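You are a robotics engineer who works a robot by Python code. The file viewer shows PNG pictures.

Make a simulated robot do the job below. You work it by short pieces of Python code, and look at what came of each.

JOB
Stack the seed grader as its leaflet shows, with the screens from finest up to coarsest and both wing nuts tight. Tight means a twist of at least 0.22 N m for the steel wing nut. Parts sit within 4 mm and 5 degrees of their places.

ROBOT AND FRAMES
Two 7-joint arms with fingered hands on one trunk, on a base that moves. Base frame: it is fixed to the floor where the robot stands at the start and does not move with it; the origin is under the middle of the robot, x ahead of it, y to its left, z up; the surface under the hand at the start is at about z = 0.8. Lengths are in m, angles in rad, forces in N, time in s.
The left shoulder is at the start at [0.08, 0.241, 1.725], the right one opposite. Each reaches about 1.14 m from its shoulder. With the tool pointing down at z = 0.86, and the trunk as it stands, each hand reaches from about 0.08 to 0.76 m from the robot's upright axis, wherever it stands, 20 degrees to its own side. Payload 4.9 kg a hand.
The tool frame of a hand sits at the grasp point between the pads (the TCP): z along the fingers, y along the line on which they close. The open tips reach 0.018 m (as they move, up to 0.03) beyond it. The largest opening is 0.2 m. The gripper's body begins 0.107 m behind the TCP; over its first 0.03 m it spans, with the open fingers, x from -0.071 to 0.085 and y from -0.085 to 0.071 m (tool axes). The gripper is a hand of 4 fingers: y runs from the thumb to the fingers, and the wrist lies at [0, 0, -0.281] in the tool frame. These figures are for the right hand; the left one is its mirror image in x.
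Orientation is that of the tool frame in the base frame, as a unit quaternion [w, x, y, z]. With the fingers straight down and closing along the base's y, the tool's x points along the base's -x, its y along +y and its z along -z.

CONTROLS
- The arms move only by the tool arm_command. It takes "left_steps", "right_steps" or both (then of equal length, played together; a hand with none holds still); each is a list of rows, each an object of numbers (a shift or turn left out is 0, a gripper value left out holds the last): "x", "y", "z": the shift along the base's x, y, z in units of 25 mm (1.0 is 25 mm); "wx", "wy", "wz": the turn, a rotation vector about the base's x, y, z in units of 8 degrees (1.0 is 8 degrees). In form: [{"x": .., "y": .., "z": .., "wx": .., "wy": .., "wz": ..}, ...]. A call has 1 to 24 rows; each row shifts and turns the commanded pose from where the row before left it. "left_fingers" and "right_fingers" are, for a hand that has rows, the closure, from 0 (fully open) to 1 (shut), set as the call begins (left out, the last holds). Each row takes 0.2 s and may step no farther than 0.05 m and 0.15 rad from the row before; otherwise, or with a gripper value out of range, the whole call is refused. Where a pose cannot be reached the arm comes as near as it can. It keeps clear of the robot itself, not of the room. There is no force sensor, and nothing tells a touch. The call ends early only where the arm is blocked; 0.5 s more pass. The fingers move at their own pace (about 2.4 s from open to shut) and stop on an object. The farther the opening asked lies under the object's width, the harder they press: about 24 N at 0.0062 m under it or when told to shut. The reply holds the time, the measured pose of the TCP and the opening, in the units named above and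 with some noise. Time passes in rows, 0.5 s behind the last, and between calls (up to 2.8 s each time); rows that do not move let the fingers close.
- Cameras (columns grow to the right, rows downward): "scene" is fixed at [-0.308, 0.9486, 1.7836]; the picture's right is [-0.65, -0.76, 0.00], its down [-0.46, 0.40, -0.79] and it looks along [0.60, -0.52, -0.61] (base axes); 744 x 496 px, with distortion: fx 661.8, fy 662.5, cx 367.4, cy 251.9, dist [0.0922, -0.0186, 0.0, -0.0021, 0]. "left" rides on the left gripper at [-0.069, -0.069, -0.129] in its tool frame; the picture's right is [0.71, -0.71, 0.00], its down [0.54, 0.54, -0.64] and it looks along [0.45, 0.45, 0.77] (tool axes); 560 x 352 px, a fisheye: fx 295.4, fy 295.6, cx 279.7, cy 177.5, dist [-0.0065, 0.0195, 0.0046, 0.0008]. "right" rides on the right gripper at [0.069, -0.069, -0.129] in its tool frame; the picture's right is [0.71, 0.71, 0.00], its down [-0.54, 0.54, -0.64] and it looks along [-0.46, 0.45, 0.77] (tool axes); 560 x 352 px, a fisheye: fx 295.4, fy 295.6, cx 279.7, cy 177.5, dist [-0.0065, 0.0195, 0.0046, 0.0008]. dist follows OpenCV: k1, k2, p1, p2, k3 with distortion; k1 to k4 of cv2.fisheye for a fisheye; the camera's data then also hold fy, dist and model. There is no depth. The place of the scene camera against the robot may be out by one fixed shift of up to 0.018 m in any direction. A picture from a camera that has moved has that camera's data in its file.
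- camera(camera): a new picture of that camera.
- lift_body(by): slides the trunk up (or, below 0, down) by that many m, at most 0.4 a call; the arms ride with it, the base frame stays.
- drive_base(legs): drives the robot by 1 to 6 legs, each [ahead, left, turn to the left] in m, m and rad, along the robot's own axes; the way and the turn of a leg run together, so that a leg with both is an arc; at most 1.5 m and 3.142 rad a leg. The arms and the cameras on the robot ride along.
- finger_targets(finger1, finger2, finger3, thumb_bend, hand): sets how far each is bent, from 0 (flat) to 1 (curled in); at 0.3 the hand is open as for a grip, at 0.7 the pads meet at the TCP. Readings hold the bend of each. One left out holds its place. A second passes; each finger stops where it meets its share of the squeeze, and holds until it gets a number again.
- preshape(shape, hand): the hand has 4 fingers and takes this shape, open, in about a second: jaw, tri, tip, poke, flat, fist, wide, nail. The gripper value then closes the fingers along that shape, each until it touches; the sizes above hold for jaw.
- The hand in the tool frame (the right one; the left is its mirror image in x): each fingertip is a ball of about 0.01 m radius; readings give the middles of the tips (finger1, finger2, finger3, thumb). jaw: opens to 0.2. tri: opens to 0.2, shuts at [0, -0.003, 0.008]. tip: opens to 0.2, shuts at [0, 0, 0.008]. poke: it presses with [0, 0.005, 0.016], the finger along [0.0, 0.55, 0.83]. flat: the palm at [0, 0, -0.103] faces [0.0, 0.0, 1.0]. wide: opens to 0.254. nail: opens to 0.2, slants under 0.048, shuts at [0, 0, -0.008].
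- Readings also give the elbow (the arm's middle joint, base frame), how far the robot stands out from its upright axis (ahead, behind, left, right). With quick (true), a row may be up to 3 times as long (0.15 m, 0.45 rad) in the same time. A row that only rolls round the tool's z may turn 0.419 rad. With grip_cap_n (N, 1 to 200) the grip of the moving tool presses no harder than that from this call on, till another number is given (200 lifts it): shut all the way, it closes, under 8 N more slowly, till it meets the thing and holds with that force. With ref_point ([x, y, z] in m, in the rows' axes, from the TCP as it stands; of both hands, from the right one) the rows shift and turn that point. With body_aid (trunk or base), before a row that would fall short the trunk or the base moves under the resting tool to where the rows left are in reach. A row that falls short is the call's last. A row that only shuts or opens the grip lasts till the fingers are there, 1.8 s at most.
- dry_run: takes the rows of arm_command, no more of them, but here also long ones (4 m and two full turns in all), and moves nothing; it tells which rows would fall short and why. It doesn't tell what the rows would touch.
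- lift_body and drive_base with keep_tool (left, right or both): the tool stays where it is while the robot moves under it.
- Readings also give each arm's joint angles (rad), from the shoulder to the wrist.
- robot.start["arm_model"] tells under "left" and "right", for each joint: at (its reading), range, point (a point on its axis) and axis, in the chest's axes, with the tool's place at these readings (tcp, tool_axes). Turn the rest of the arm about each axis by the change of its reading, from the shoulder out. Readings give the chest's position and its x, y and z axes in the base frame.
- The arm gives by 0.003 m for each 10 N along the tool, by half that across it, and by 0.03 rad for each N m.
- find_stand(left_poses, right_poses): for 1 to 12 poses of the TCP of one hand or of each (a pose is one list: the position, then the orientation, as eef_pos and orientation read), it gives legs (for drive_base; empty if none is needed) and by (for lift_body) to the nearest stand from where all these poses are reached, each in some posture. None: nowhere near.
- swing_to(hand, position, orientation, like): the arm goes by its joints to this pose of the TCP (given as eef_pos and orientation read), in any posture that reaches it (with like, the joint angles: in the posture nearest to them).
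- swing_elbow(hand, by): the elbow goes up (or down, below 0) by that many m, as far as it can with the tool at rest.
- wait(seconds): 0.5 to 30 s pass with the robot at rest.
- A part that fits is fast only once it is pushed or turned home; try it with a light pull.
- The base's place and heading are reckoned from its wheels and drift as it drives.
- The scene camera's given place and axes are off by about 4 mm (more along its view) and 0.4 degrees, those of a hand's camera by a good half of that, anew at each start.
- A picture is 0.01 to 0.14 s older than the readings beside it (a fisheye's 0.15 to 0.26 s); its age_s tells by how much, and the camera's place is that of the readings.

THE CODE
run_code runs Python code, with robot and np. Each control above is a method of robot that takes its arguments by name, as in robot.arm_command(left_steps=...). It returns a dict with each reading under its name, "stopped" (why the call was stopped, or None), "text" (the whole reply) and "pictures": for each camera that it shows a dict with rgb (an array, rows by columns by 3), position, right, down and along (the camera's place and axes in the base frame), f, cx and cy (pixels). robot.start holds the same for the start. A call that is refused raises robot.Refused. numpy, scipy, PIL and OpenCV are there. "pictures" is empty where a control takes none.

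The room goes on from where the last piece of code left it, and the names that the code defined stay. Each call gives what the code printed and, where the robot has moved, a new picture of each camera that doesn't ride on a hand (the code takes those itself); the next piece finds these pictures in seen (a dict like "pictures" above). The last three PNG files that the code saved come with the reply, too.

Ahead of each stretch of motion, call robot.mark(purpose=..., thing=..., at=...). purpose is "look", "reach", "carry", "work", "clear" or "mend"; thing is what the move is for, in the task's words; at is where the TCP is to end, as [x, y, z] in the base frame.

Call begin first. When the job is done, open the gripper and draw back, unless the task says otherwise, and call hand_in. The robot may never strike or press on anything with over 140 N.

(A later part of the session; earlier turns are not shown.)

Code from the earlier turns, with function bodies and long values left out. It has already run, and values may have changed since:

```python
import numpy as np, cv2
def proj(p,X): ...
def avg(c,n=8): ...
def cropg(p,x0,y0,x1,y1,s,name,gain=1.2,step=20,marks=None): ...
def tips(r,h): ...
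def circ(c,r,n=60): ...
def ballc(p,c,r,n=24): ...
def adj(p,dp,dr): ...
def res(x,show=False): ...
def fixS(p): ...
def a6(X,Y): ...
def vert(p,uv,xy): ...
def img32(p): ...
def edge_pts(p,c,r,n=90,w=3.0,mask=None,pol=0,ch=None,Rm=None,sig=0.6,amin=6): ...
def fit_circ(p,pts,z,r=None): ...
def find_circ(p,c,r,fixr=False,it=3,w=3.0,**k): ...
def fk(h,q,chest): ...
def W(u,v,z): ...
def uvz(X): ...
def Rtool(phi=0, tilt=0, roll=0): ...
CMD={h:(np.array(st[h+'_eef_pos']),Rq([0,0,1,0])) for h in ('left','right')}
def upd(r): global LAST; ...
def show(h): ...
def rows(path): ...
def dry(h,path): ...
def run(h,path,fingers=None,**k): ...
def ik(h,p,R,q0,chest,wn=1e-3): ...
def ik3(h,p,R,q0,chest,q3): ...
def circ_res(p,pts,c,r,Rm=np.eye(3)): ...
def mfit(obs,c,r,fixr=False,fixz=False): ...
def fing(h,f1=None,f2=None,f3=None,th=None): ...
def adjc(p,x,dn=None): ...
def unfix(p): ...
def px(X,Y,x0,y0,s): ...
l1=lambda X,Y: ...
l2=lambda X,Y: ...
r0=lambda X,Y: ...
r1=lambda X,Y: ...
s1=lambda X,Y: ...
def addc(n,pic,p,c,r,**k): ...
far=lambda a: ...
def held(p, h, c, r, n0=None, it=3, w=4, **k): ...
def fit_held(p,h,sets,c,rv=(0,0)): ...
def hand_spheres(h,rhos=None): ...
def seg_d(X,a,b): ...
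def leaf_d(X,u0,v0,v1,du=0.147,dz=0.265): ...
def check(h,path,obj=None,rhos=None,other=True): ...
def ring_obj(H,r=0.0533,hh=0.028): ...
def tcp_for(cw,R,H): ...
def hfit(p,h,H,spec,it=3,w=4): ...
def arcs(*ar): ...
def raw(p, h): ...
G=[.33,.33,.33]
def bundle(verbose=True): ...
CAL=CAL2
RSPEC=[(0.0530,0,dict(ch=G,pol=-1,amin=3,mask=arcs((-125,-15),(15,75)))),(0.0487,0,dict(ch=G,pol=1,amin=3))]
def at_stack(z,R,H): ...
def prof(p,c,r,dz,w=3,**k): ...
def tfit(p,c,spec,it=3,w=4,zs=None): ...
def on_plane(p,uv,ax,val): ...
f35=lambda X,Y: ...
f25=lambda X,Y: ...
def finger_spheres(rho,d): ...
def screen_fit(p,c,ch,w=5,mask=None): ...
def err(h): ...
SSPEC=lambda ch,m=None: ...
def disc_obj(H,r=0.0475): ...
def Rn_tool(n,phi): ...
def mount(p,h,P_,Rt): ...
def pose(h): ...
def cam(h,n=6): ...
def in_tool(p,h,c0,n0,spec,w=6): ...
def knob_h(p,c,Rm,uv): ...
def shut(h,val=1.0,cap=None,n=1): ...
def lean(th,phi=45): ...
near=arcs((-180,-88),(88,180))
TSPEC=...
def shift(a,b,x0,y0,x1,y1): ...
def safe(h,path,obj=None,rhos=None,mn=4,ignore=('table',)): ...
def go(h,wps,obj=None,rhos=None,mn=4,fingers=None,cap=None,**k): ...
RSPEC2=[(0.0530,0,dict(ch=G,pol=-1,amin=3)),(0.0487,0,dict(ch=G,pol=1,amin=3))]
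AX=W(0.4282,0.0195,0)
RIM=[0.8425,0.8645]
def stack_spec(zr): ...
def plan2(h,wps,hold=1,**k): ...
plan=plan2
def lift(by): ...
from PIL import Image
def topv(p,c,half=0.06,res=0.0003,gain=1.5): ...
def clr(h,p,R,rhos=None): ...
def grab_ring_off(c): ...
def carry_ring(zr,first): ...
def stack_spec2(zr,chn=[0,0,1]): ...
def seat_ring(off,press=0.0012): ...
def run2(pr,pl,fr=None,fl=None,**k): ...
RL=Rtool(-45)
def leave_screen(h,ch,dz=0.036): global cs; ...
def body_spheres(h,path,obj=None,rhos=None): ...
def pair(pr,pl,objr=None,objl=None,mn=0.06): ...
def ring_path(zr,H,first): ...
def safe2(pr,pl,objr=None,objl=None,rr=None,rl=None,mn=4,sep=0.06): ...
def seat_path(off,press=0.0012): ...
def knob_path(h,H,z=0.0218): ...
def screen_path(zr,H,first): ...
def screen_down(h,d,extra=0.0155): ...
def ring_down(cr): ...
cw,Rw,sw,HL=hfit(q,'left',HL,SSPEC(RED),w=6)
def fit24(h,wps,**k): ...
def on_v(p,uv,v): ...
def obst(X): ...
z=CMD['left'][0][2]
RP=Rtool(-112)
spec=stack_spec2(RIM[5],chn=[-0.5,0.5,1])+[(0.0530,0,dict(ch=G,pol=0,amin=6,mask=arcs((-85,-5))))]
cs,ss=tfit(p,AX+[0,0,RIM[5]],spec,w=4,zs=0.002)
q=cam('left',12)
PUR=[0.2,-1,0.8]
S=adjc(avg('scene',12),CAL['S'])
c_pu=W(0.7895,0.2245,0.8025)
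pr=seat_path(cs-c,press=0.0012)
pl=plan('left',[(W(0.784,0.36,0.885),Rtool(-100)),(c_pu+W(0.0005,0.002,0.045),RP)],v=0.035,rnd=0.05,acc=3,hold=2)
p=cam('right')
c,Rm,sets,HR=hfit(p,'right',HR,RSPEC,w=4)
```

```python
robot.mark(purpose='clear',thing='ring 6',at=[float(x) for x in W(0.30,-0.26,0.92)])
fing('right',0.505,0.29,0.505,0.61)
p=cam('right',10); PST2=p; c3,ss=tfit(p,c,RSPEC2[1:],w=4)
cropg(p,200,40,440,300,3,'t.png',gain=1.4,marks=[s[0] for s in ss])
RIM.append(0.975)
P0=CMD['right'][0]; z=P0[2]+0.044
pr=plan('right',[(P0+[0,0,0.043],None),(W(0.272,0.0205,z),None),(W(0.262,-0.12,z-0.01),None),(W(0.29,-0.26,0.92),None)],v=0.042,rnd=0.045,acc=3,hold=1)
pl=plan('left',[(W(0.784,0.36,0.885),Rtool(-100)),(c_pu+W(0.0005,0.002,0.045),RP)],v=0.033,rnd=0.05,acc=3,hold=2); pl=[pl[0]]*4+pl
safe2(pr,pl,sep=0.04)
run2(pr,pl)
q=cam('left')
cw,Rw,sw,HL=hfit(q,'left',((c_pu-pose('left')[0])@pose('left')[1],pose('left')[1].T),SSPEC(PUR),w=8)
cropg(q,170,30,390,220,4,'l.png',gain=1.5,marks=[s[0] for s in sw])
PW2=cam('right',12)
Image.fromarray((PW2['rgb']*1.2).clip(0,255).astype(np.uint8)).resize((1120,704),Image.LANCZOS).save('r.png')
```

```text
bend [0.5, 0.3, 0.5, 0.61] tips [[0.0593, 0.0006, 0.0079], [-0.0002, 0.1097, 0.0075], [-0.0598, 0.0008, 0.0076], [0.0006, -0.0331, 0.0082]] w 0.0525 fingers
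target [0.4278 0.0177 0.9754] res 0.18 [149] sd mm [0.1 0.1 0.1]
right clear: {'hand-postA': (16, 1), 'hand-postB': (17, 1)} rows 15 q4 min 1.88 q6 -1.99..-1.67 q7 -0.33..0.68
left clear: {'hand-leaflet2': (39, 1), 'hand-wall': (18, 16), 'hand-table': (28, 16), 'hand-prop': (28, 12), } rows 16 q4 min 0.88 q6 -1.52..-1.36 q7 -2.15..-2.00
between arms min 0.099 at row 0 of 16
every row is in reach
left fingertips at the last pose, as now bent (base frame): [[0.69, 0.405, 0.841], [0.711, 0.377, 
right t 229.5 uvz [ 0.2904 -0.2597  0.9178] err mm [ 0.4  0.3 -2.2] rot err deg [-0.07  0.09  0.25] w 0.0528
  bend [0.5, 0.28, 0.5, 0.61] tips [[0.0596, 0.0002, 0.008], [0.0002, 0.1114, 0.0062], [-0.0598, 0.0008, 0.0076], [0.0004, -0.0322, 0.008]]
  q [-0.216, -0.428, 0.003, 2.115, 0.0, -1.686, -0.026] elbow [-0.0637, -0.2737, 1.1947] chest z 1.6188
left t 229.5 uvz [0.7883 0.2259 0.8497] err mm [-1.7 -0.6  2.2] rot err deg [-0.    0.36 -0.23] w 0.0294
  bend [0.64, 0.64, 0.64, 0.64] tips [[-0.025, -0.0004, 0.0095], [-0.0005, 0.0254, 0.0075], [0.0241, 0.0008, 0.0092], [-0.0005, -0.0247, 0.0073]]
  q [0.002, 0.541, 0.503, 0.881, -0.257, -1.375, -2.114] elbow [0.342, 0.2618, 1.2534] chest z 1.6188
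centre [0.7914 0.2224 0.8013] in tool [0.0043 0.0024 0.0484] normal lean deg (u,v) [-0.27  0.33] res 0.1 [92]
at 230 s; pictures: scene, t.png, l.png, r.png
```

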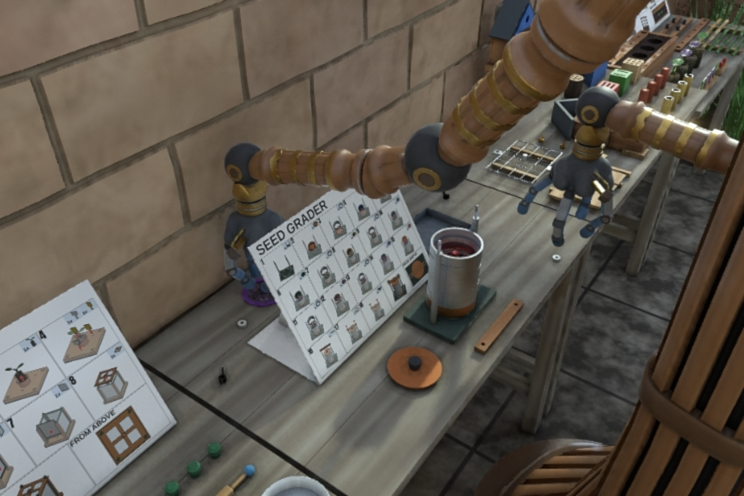

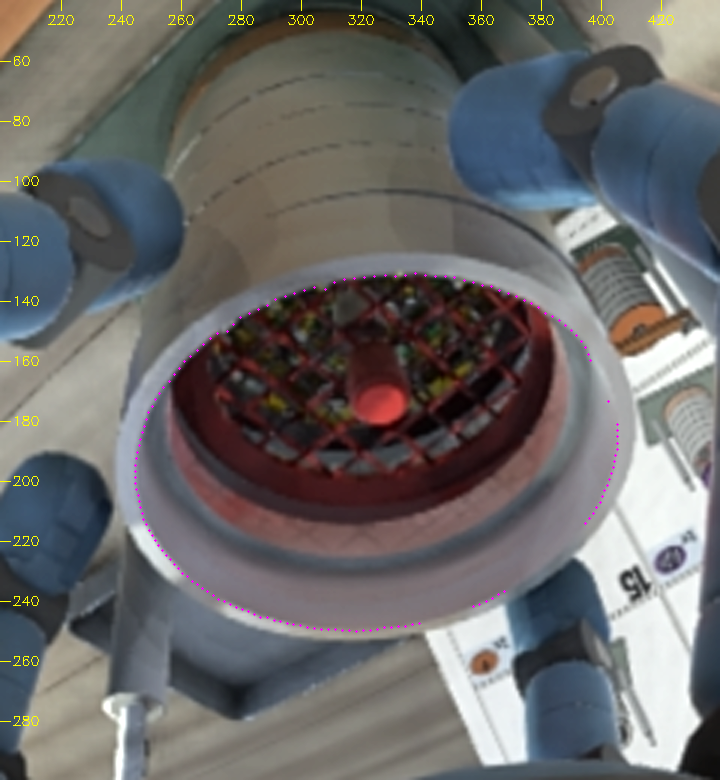

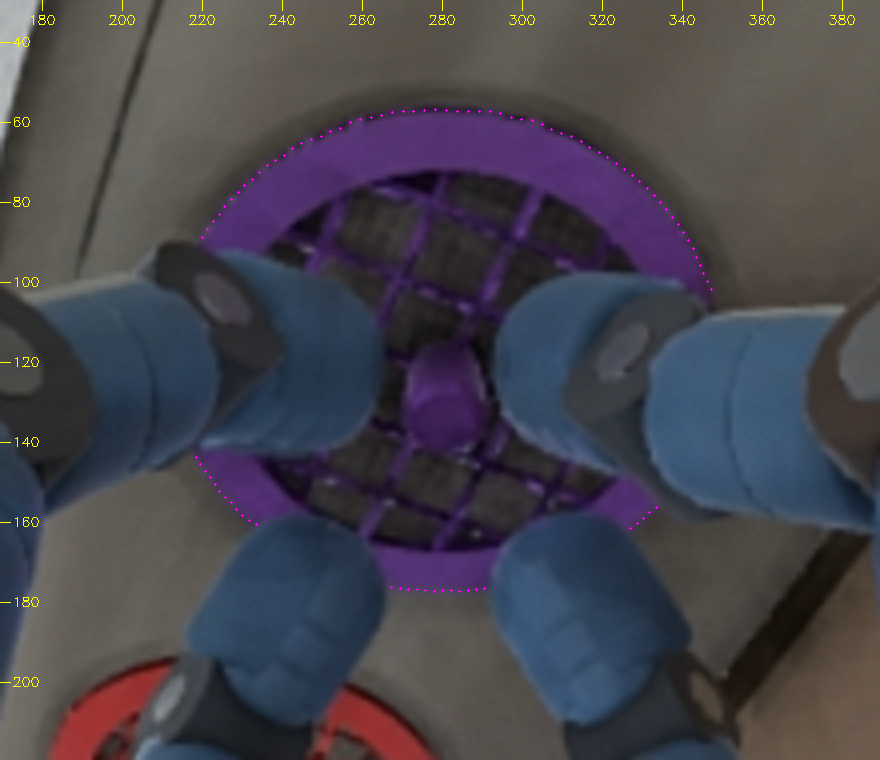

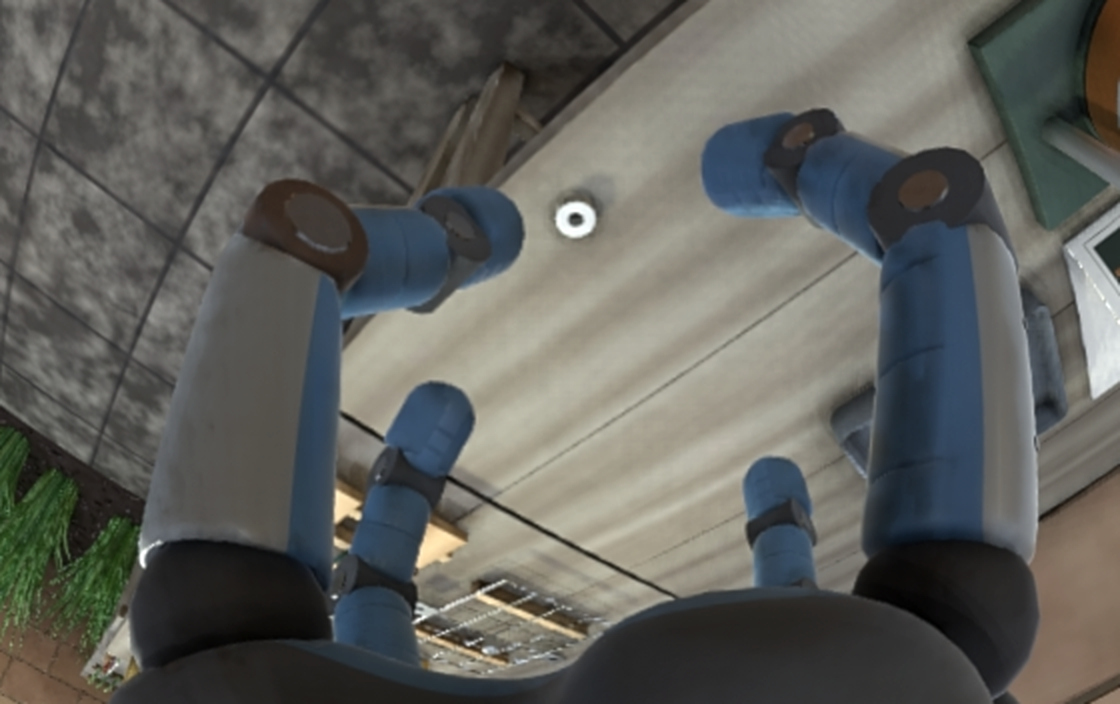

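```python
robot.mark(purpose='reach',thing='purple screen',at=[float(x) for x in cw+[0,0,0.0215]])
pl=knob_path('left',HL,z=0.0214); safe('left',pl); run('left',pl)
q=cam('left')
cw,Rw,sw,HL=hfit(q,'left',((cw-pose('left')[0])@pose('left')[1],pose('left')[1].T),SSPEC(PUR),w=5)
cropg(q,140,30,390,300,4,'l.png',gain=1.5,marks=[s[0] for s in sw])
```

```text
clear: {'hand-wall': (16, 7), 'hand-table': (1, 7), 'hand-prop': (34, 7), 'arm-leaflet': (29, 7), 'arm-wall': (39, 7)} rows 7 q4 min 0.73 q6 -1.36..-1.26 q7 -2.11..-2.10
left t 231.4 uvz [0.7903 0.2236 0.8227] err mm [-1.8 -0.4  2.2] rot err deg [-0.    0.36 -0.23] w 0.0293
  bend [0.64, 0.64, 0.64, 0.64] tips [[-0.025, -0.0004, 0.0095], [-0.0005, 0.0254, 0.0075], [0.0253, 0.0003, 0.0078], [-0.0005, -0.0247, 0.0073]]
  q [0.038, 0.583, 0.489, 0.737, -0.274, -1.278, -2.098] elbow [0.3577, 0.2723, 1.265] chest z 1.6189
centre [0.7901 0.2214 0.8013] in tool [0.0006 0.0024 0.022 ] normal lean deg (u,v) [-0.08  1.17] res 0.1 [79]
at 231 s; pictures: scene, l.png
```

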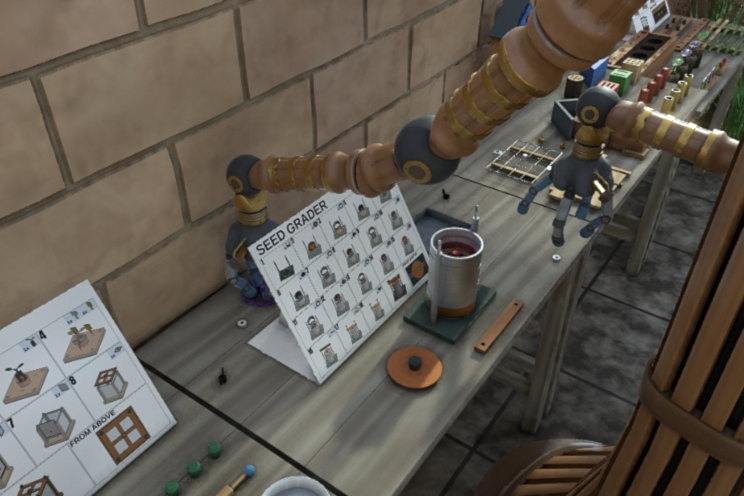

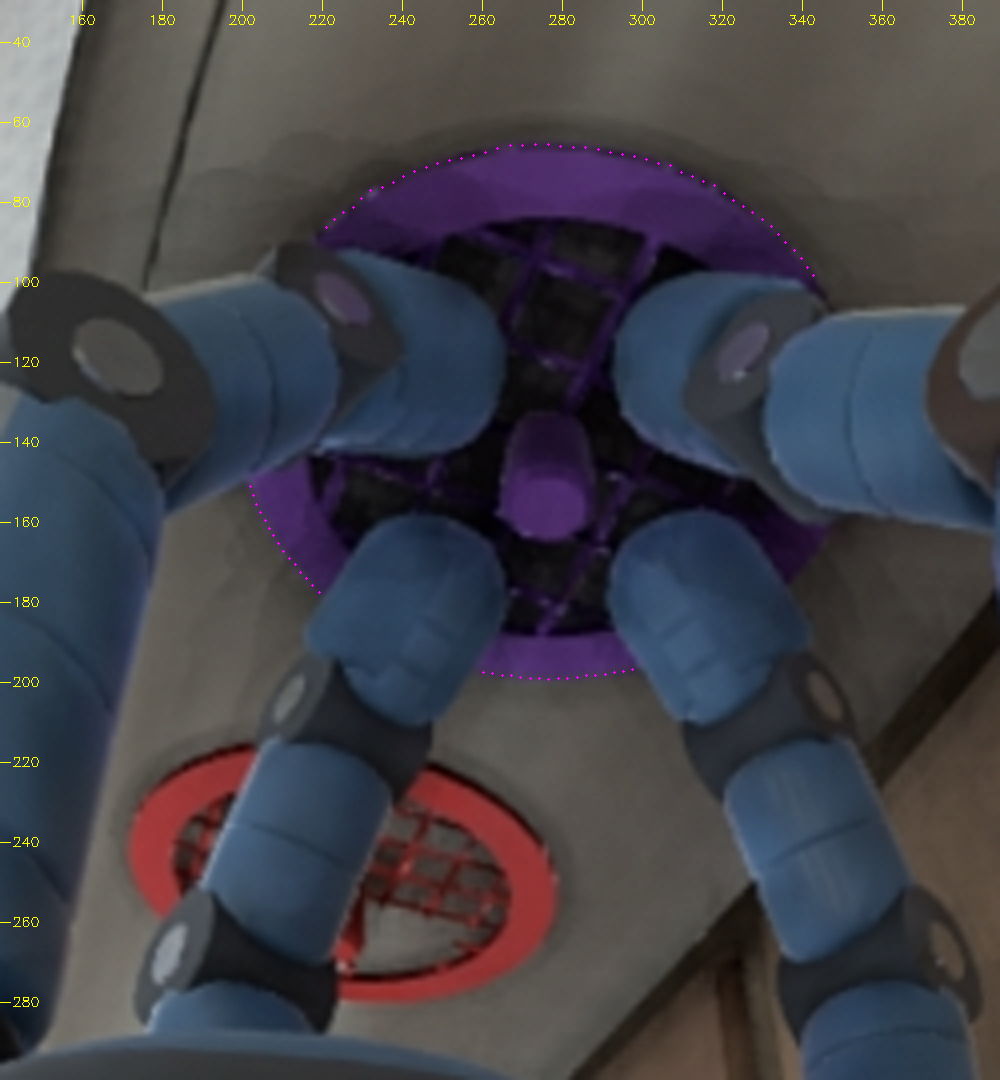

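```python
tl=CMD['left'][0]+pose('left')[1]@(HL[0]-np.array([0.0006,0.001,0.0206]))
pl=plan('left',[(tl,None)],n=1,hold=0); pl+=[pl[-1]]*3
run('left',pl,fingers=1.0,grip_cap_n=7)
q=cam('left')
cw,Rw,sw,HL=hfit(q,'left',(np.array([0.0005,0.0013,0.0214]),HL[1]),SSPEC(PUR),w=5)
cropg(q,170,30,390,220,4,'l.png',gain=1.5,marks=[s[0] for s in sw])
```

```text
left t 232.7 uvz [0.7912 0.2223 0.8226] err mm [-0.5 -0.4  3.5] rot err deg [-0.    0.36 -0.23] w 0.0088
  bend [0.68, 0.68, 0.68, 0.68] tips [[-0.0149, 0.0003, 0.0083], [0.0001, 0.0144, 0.0085], [0.0135, -0.0002, 0.0075], [-0.0001, -0.0135, 0.0082]]
  q [0.037, 0.583, 0.489, 0.735, -0.274, -1.276, -2.096] elbow [0.356, 0.2708, 1.2642] chest z 1.6188
centre [0.7913 0.2228 0.8005] in tool [-0.0003  0.0001  0.0227] normal lean deg (u,v) [-0.08  0.66] res 0.12 [92]
at 233 s; pictures: scene, l.png
```

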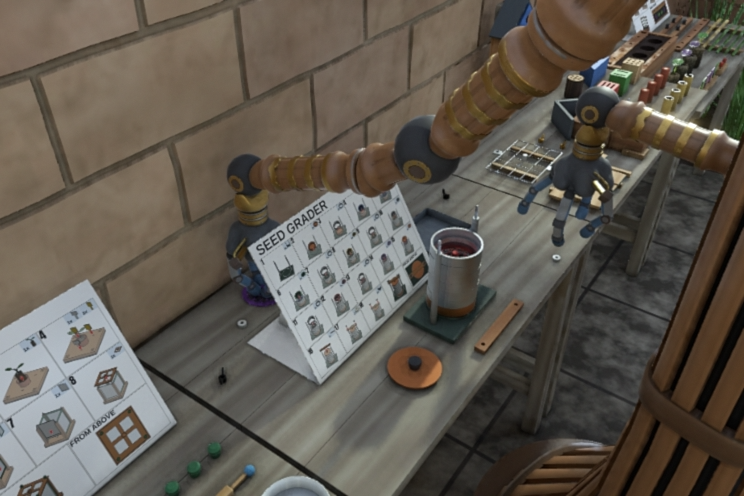

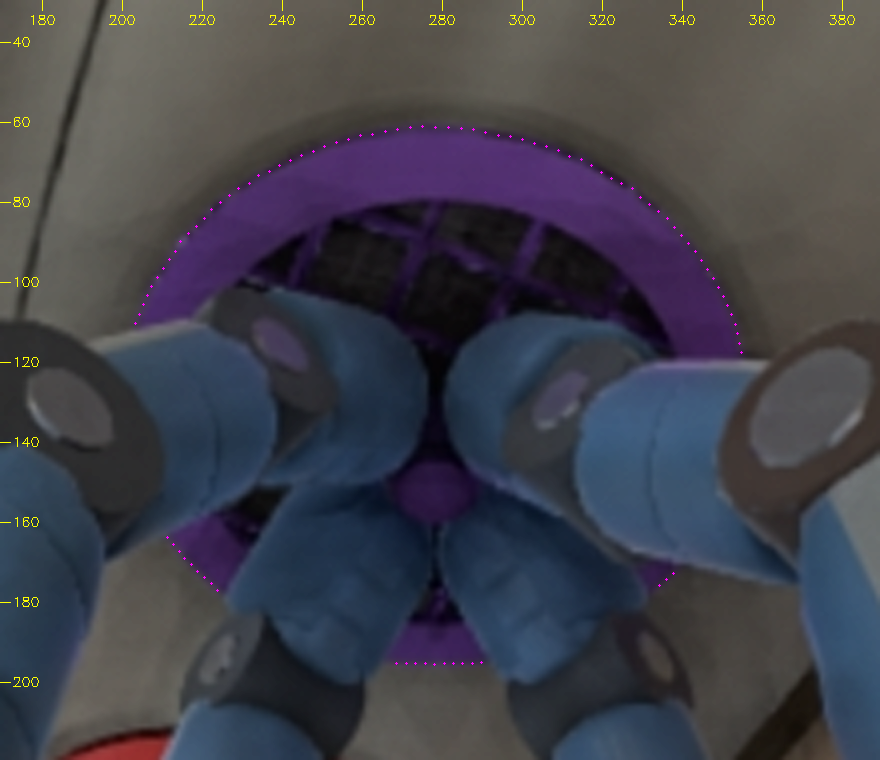

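```python
robot.mark(purpose='carry',thing='purple screen',at=[float(x) for x in AX+[0,0,RIM[6]+0.006]])
P0=CMD['left'][0]
pl=plan('left',[(P0+W(-0.004,0.002,0.045),None),(W(0.784,0.37,0.885),Rtool(-100)),(W(0.755,0.455,0.90),Rtool(-82)),(W(0.68,0.46,0.915),Rtool(-68))],v=0.035,rnd=0.05,acc=4,hold=0)
safe('left',pl,disc_obj(HL)); run('left',pl)
q=cam('left')
cw,Rw,sw,HL=hfit(q,'left',HL,SSPEC(PUR),w=5)
cropg(q,170,30,390,220,4,'l.png',gain=1.5,marks=[s[0] for s in sw])
```

```text
clear: {'hand-leaflet': (31, 14), 'hand-wall': (20, 1), 'hand-table': (4, 1), 'hand-prop': (36, 4), 'arm-leaflet': (30, 1), 'arm-wall': (39, 1), 'obj-table': (-4, 1), 'obj-prop': (40, 5)} rows 14 q4 min 0.74 q6 -1.64..-1.28 q7 -2.12..-1.75
left t 236.5 uvz [0.6761 0.4598 0.9169] err mm [-3.9 -0.2  1.9] rot err deg [-0.11 -0.12  0.13] w 0.0092
  bend [0.68, 0.68, 0.69, 0.68] tips [[-0.0149, 0.0003, 0.0083], [0.0001, 0.0144, 0.0085], [0.0135, -0.0002, 0.0075], [-0.0001, -0.0135, 0.0082]]
  q [0.148, 0.382, 0.73, 1.34, -0.25, -1.628, -1.808] elbow [0.2687, 0.2984, 1.2134] chest z 1.6195
centre [0.6767 0.4605 0.8961] in tool [0.0003 0.0003 0.0217] normal lean deg (u,v) [-1.43  0.58] res 0.2 [95]
at 237 s; pictures: scene, l.png
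```

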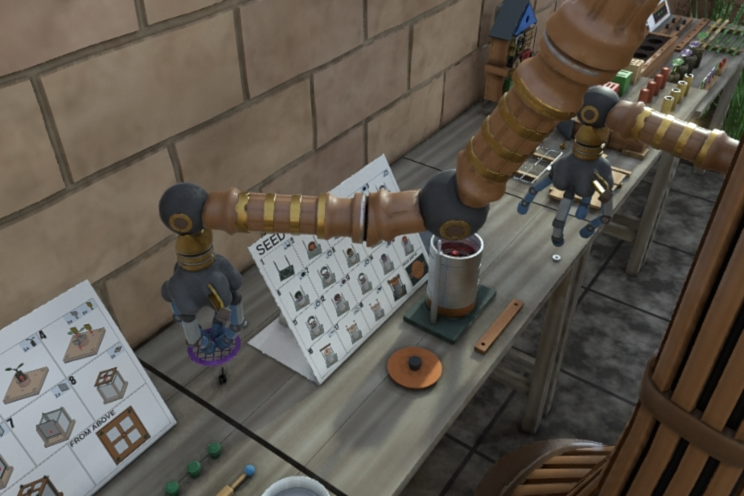

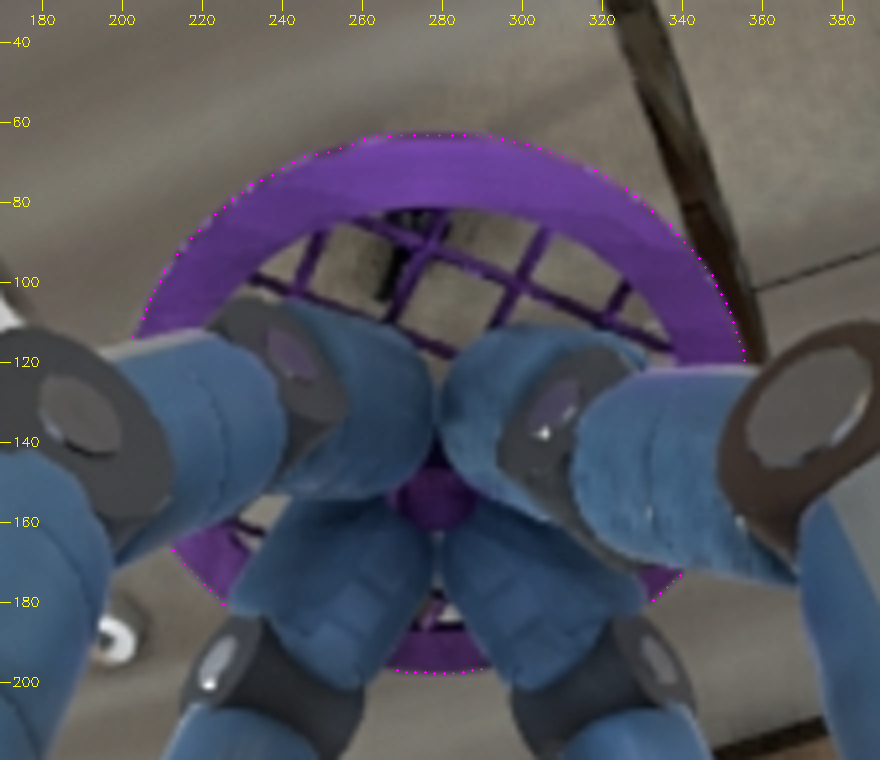

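```python
AX6=W(0.4280,0.0185,0)
hov=tcp_for(AX6+[0,0,RIM[6]+0.015],RL,HL); z=hov[2]+0.004
pl=fit24('left',[(W(0.49,0.445,0.965),Rtool(-52)),(W(0.325,0.23,z),RL),(W(0.29,0.0195,z),None),(hov+W(0.0015,0.0013,-0.0025),None)],v=0.043,rnd=0.07,acc=4,hold=2)
safe('left',pl,disc_obj(HL)); run('left',pl)
p=cam('left',10); PST3=p
c,Rm,sets,HL=hfit(p,'left',HL,SSPEC(PUR),w=4)
cs,ss=tfit(p,AX6+[0,0,RIM[6]],[(0.053,0,dict(ch=[0.2,0.5,0.3],pol=0,amin=3,mask=near)),(0.0487,0,dict(ch=[0,1,0],pol=1,amin=3,mask=near))],w=5,zs=0.002)
print('offset',uvz(cs-c).round(4))
cropg(p,130,10,430,240,4,'l.png',gain=1.3,marks=[s[0] for s in sets]+[(s[0],(0,255,255)) for s in ss])
```

```text
clear: {'hand-postA': (32, 20), 'hand-postB': (31, 20), 'hand-leaflet': (27, 2), 'obj-postA': (20, 22), 'obj-postB': (19, 22)} rows 24 q4 min 1.34 q6 -1.96..-1.63 q7 -1.80..0.27
left t 242.1 uvz [0.4264 0.0183 1.0115] err mm [-2.7 -1.5  2.3] rot err deg [-0.03  0.11  0.01] w 0.0088
  bend [0.68, 0.68, 0.69, 0.68] tips [[-0.0149, 0.0003, 0.0083], [-0.0003, 0.0134, 0.0087], [0.0135, -0.0002, 0.0075], [0.0001, -0.0151, 0.0077]]
  q [-0.073, -0.197, -0.246, 2.161, -0.049, -1.969, -0.257] elbow [0.0306, 0.2315, 1.1721] chest z 1.6174
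centre [0.4264 0.0185 0.9903] in tool [0.0004 0.0001 0.0223] normal lean deg (u,v) [-0.88 -0.46] res 0.2 [95]
target [0.4282 0.02   0.9749] res 0.21 [71, 71] sd mm [0.1 0.1 0.4]
offset [ 0.0018  0.0015 -0.0154]
at 242 s; pictures: scene, l.png
```

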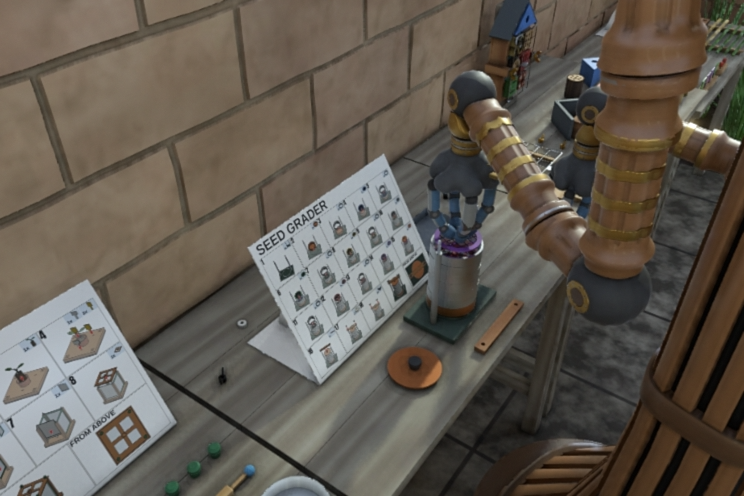

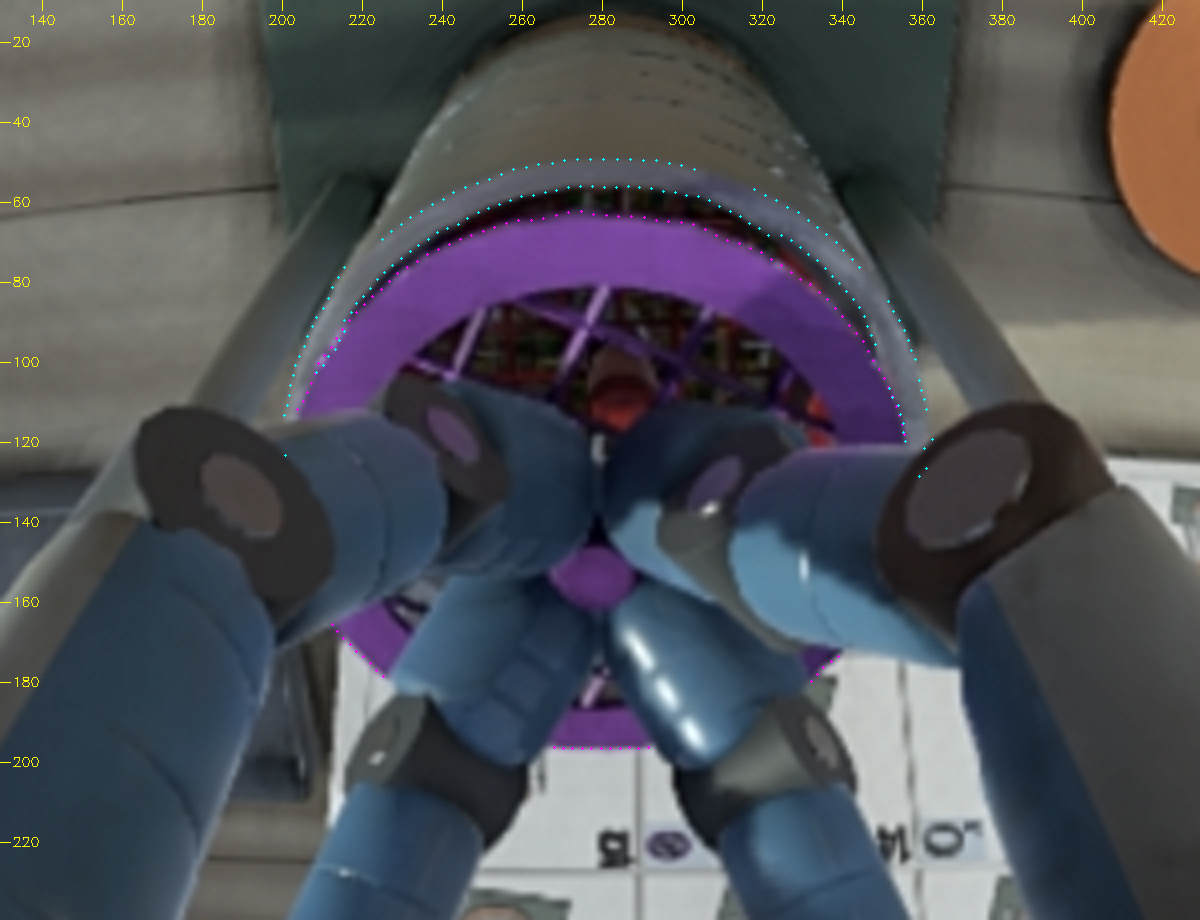

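```python
TS2=[(0.053,0,dict(ch=[0.2,0.5,0.3],pol=0,amin=3,mask=near)),(0.0487,0,dict(ch=[0,1,0],pol=1,amin=3,mask=near))]
d=cs-c; d[2]+=0.0055
go('left',[(CMD['left'][0]+d,None)],v=0.007,acc=2,mn=2)
p=cam('left')
c,Rm,sets,HL=hfit(p,'left',HL,SSPEC(PUR),w=4)
cs,ss=tfit(p,cs,TS2,w=3,zs=0.002)
print('offset',uvz(cs-c).round(4))
cropg(p,170,10,400,220,4,'l.png',gain=1.4,marks=[s[0] for s in sets]+[(s[0],(0,255,255)) for s in ss])
```

```text
clear: {'hand-postA': (35, 4), 'hand-postB': (37, 4)} rows 4 q4 min 2.14 q6 -1.96..-1.94 q7 -0.28..-0.27
left t 243.4 uvz [0.4288 0.0197 1.0011] err mm [-2.1 -1.6  1.8] rot err deg [0.05 0.25 0.01] w 0.0088
  bend [0.68, 0.68, 0.69, 0.68] tips [[-0.0149, 0.0003, 0.0083], [-0.0003, 0.0134, 0.0087], [0.0135, -0.0002, 0.0075], [0.0001, -0.0151, 0.0077]]
  q [-0.072, -0.202, -0.241, 2.14, -0.049, -1.943, -0.262] elbow [0.0278, 0.2331, 1.1726] chest z 1.6174
centre [0.429  0.0197 0.9798] in tool [0.0004 0.0002 0.0221] normal lean deg (u,v) [-0.49 -0.32] res 0.2 [94]
target [0.4286 0.0181 0.974 ] res 0.22 [76, 72] sd mm [0.1 0.1 0.4]
offset [-0.0004 -0.0016 -0.0058]
at 243 s; pictures: scene, l.png
```

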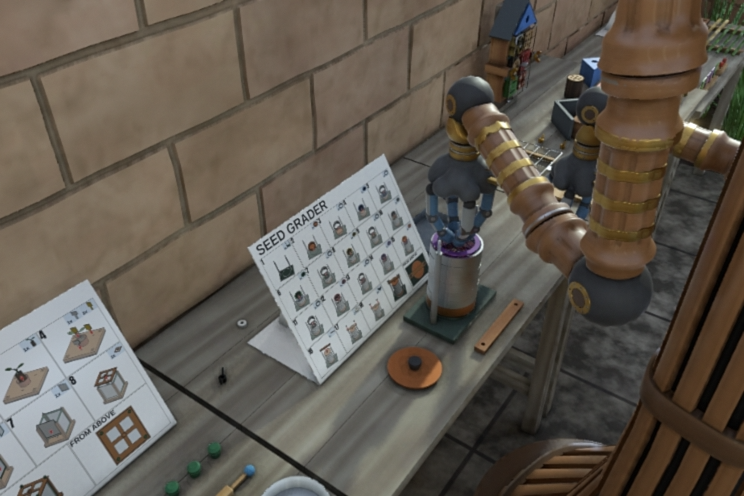

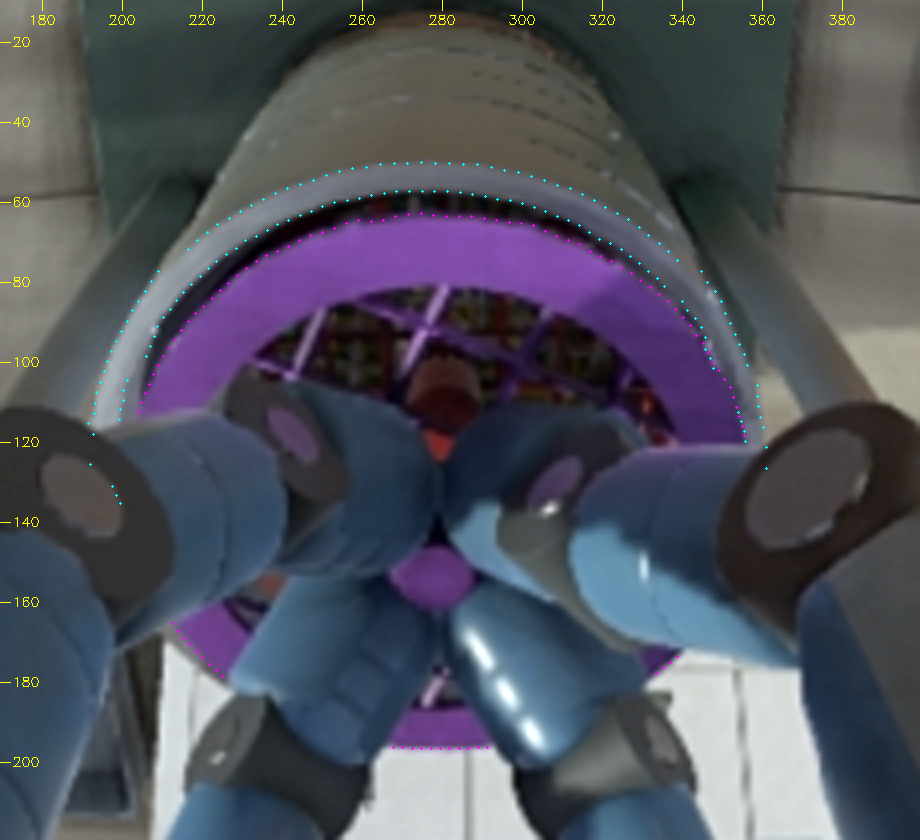

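```python
d=cs-c; P0=CMD['left'][0]; lat=0.8*d[:2]
go('left',[(P0+np.r_[lat,-0.0015],None),(P0+np.r_[lat,d[2]-0.0152],None)],v=0.006,acc=2,mn=1,rnd=0.002)
p=cam('left')
cs,ss=tfit(p,cs,TS2[:1],w=4,zs=0.001)
print('screen rel rim',uvz(pose('left')[0]+pose('left')[1]@HL[0]-cs).round(4))
cropg(p,170,10,400,220,4,'l.png',gain=1.4,marks=[(s[0],(0,255,255)) for s in ss])
```

```text
clear: {'hand-postA': (33, 6), 'hand-postB': (33, 6)} rows 6 q4 min 2.09 q6 -1.94..-1.89 q7 -0.27..-0.27
left t 244.7 uvz [0.4279 0.0188 0.9808] err mm [-2.7 -1.1  2.5] rot err deg [0.05 0.25 0.01] w 0.0091
  bend [0.68, 0.68, 0.69, 0.68] tips [[-0.0149, 0.0003, 0.0083], [-0.0006, 0.0144, 0.0083], [0.0135, -0.0002, 0.0075], [0.0, -0.0134, 0.0072]]
  q [-0.072, -0.213, -0.237, 2.096, -0.049, -1.89, -0.262] elbow [0.0217, 0.2351, 1.1723] chest z 1.6174
target [0.428  0.0191 0.9737] res 0.18 [61] sd mm [0.2 0.1 0.6]
screen rel rim [ 0.0004  0.0003 -0.0142]
at 245 s; pictures: scene, l.png
```

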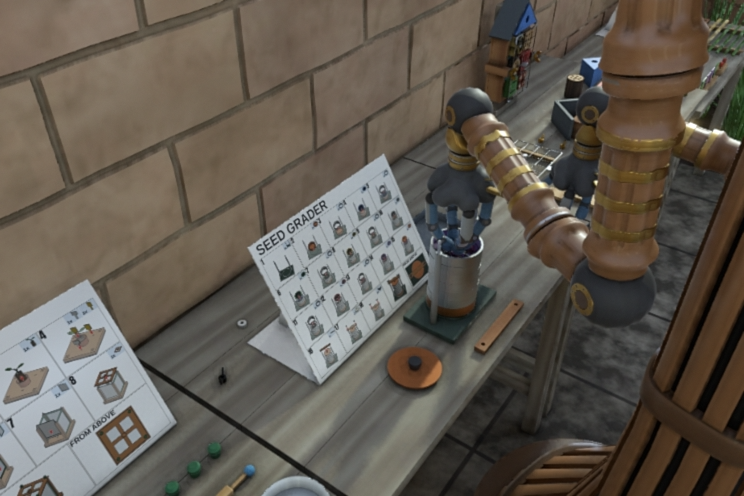

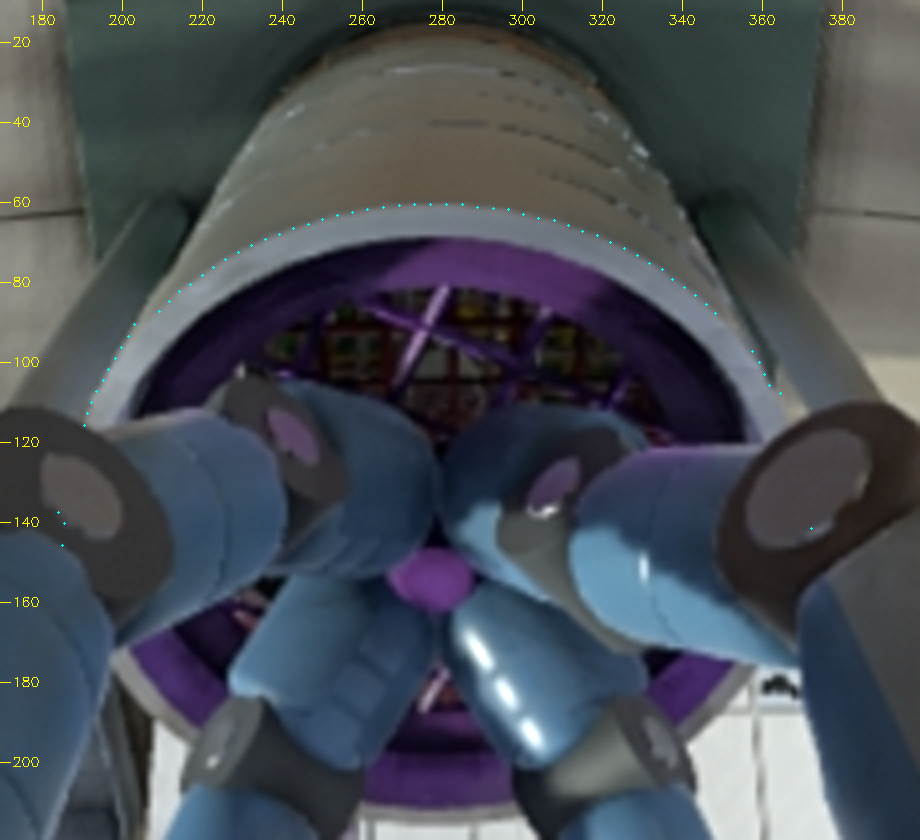

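```python
TSPEC0=TSPEC; TSPEC=TS2
p=leave_screen('left',PUR,dz=0.033); PST4=p
S=adjc(avg('scene',16),CAL['S'])
ORG=[1,0,-1]
cl,rl_,e_,pts=find_circ(S,W(0.3913,0.2199,0.8116+0.003),0.053,ch=ORG,pol=-1,w=4); print(uvz(cl),rl_,e_)
cropg(S,375,285,535,400,6,'s.png',gain=1.3,marks=[pts])
cropg(p,380,0,560,140,6,'t.png',gain=1.3)
```

```text
clear: {'hand-postA': (32, 1), 'hand-postB': (32, 1)} rows 7 q4 min 2.09 q6 -1.97..-1.89 q7 -0.27..-0.27
left t 247.3 uvz [0.4287 0.0177 1.0132] err mm [-1.9 -2.2  1.9] rot err deg [-0.03  0.11  0.01] w 0.0298
  bend [0.64, 0.64, 0.64, 0.64] tips [[-0.0248, 0.0005, 0.0097], [0.0002, 0.0252, 0.0081], [0.024, -0.0002, 0.0081], [0.0008, -0.0251, 0.0077]]
  q [-0.075, -0.194, -0.243, 2.162, -0.047, -1.974, -0.257] elbow [0.0323, 0.2333, 1.1716] chest z 1.6174
target [0.4292 0.0186 0.9756] res 0.15 [63, 68] sd mm [0.1 0.1 0.6]
[0.38985693 0.22239717 0.8146    ] 0.05299433766232297 0.0002576240317614109
at 247 s; pictures: scene, l.png, s.png, t.png
```

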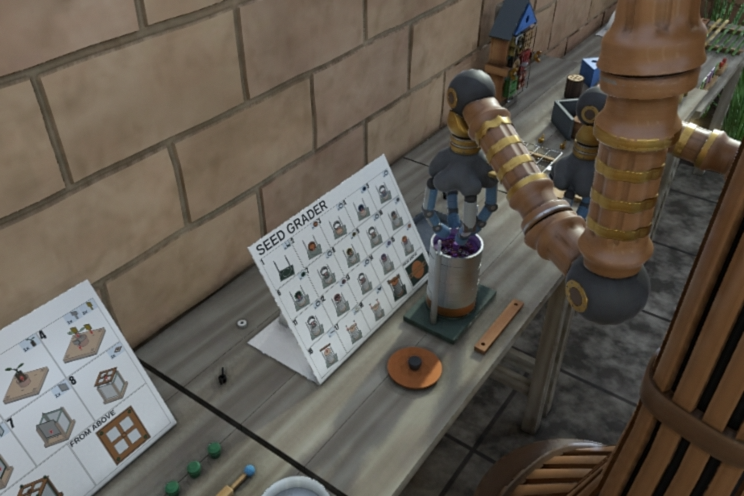

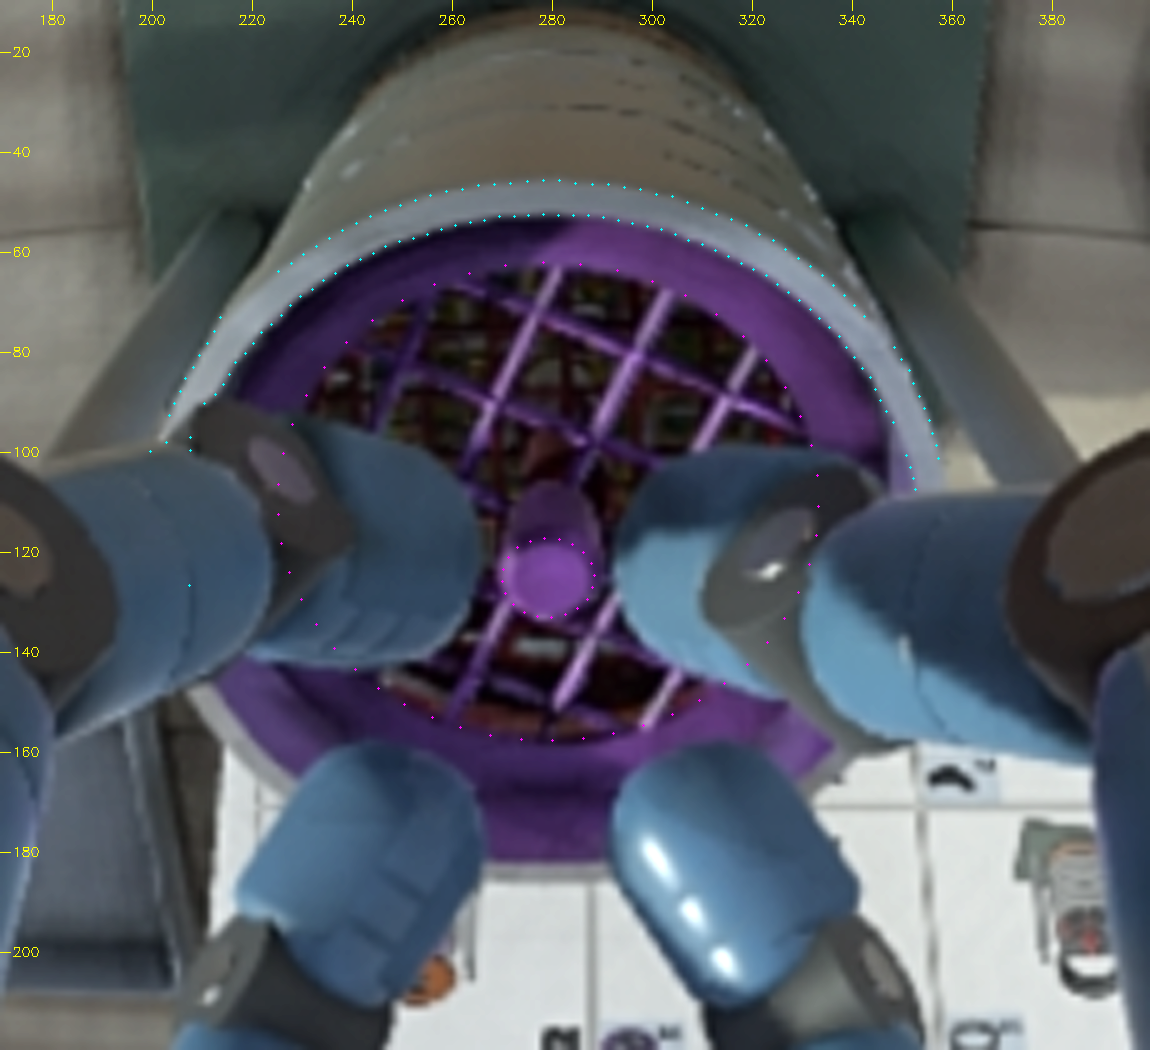

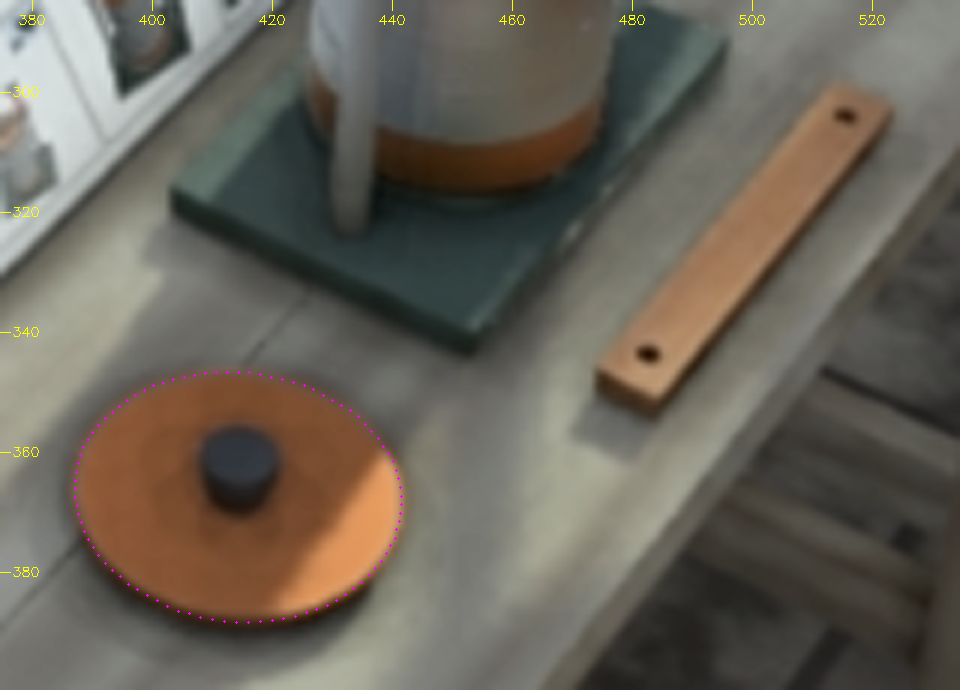

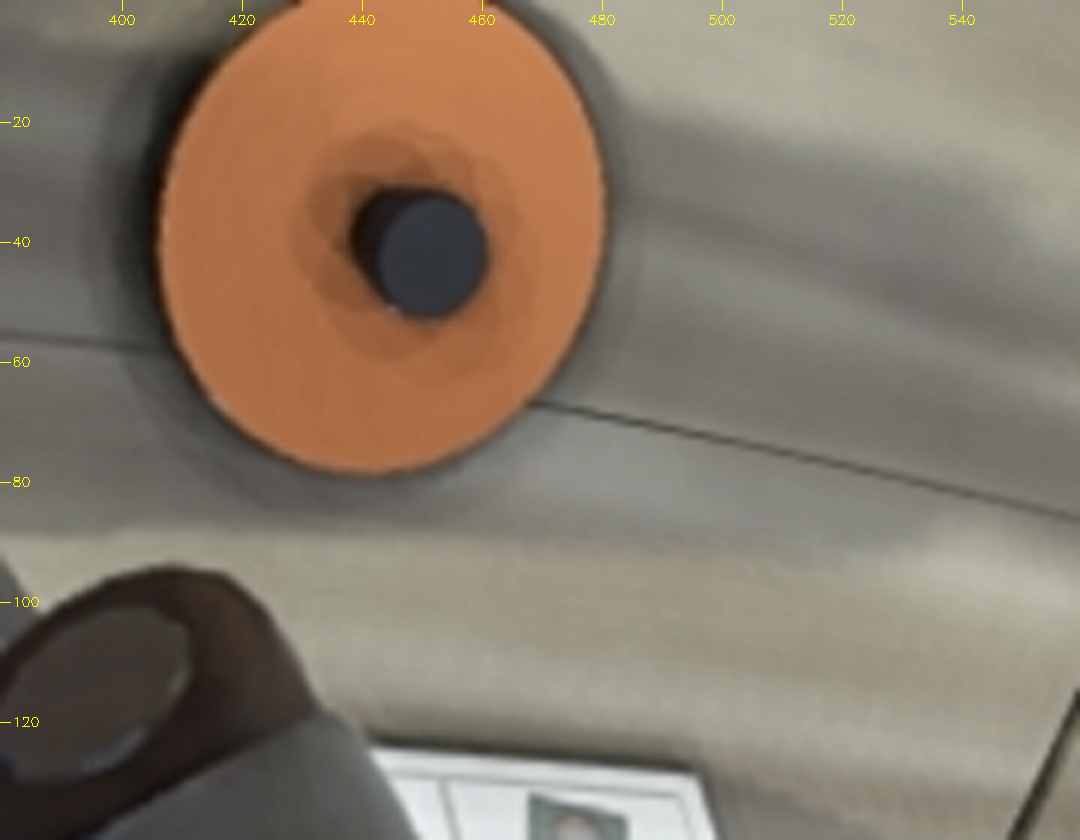

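```python
LSPEC=[(0.053,0,dict(ch=ORG,pol=-1,amin=5))]
cl,sl=tfit(p,W(0.3913,0.2199,0.8116),LSPEC,w=6,zs=0.002)
kt=np.array(px(432,257,380,0,6)); print('knob h',knob_h(p,cl,np.eye(3),kt)); 
cl=W(0.3913,0.2205,0.8116); z=CMD['left'][0][2]
pl=fit24('left',[(W(0.335,0.025,z),None),(W(0.33,0.15,0.985),None),(W(0.385,0.218,0.905),None),(cl+W(0.001,0.0015,0.04),None)],v=0.038,rnd=0.05,acc=3,hold=2)
safe('left',pl,rhos=[0.034]*4)
robot.mark(purpose='reach',thing='lid',at=[float(x) for x in cl+[0,0,0.021]])
run('left',pl,fingers=0.77)
q=cam('left',10); PLID=q
cw,Rw,sw,HL=hfit(q,'left',((cl-pose('left')[0])@pose('left')[1],pose('left')[1].T),LSPEC,w=8)
cropg(q,150,20,410,230,4,'l.png',gain=1.3,marks=[s[0] for s in sw])
```

```text
target [0.3923 0.218  0.8124] res 0.09 [148] sd mm [0.1 0.3 0.5]
knob h (np.float64(0.0166), np.float64(0.012692659905073662))
clear: {'hand-postA': (18, 3), 'hand-postB': (24, 2), 'hand-table': (32, 15)} rows 15 q4 min 1.96 q6 -1.97..-1.52 q7 -0.90..-0.22
left t 250.5 uvz [0.3906 0.221  0.8548] err mm [-1.7 -1.   3.2] rot err deg [-0.06  0.22  0.01] w 0.0456
  bend [0.61, 0.61, 0.61, 0.61] tips [[-0.0312, -0.0002, 0.0079], [-0.0001, 0.0319, 0.0074], [0.0325, -0.0005, 0.0083], [-0.0004, -0.0321, 0.0084]]
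  q [-0.031, -0.45, 0.166, 1.963, 0.075, -1.522, -0.674] elbow [-0.0801, 0.2511, 1.1991] chest z 1.6186
centre [0.3925 0.2199 0.8084] in tool [0.0001 0.0026 0.0466] normal lean deg (u,v) [-0.53  0.27] res 0.1 [111]
at 250 s; pictures: scene, l.png
```

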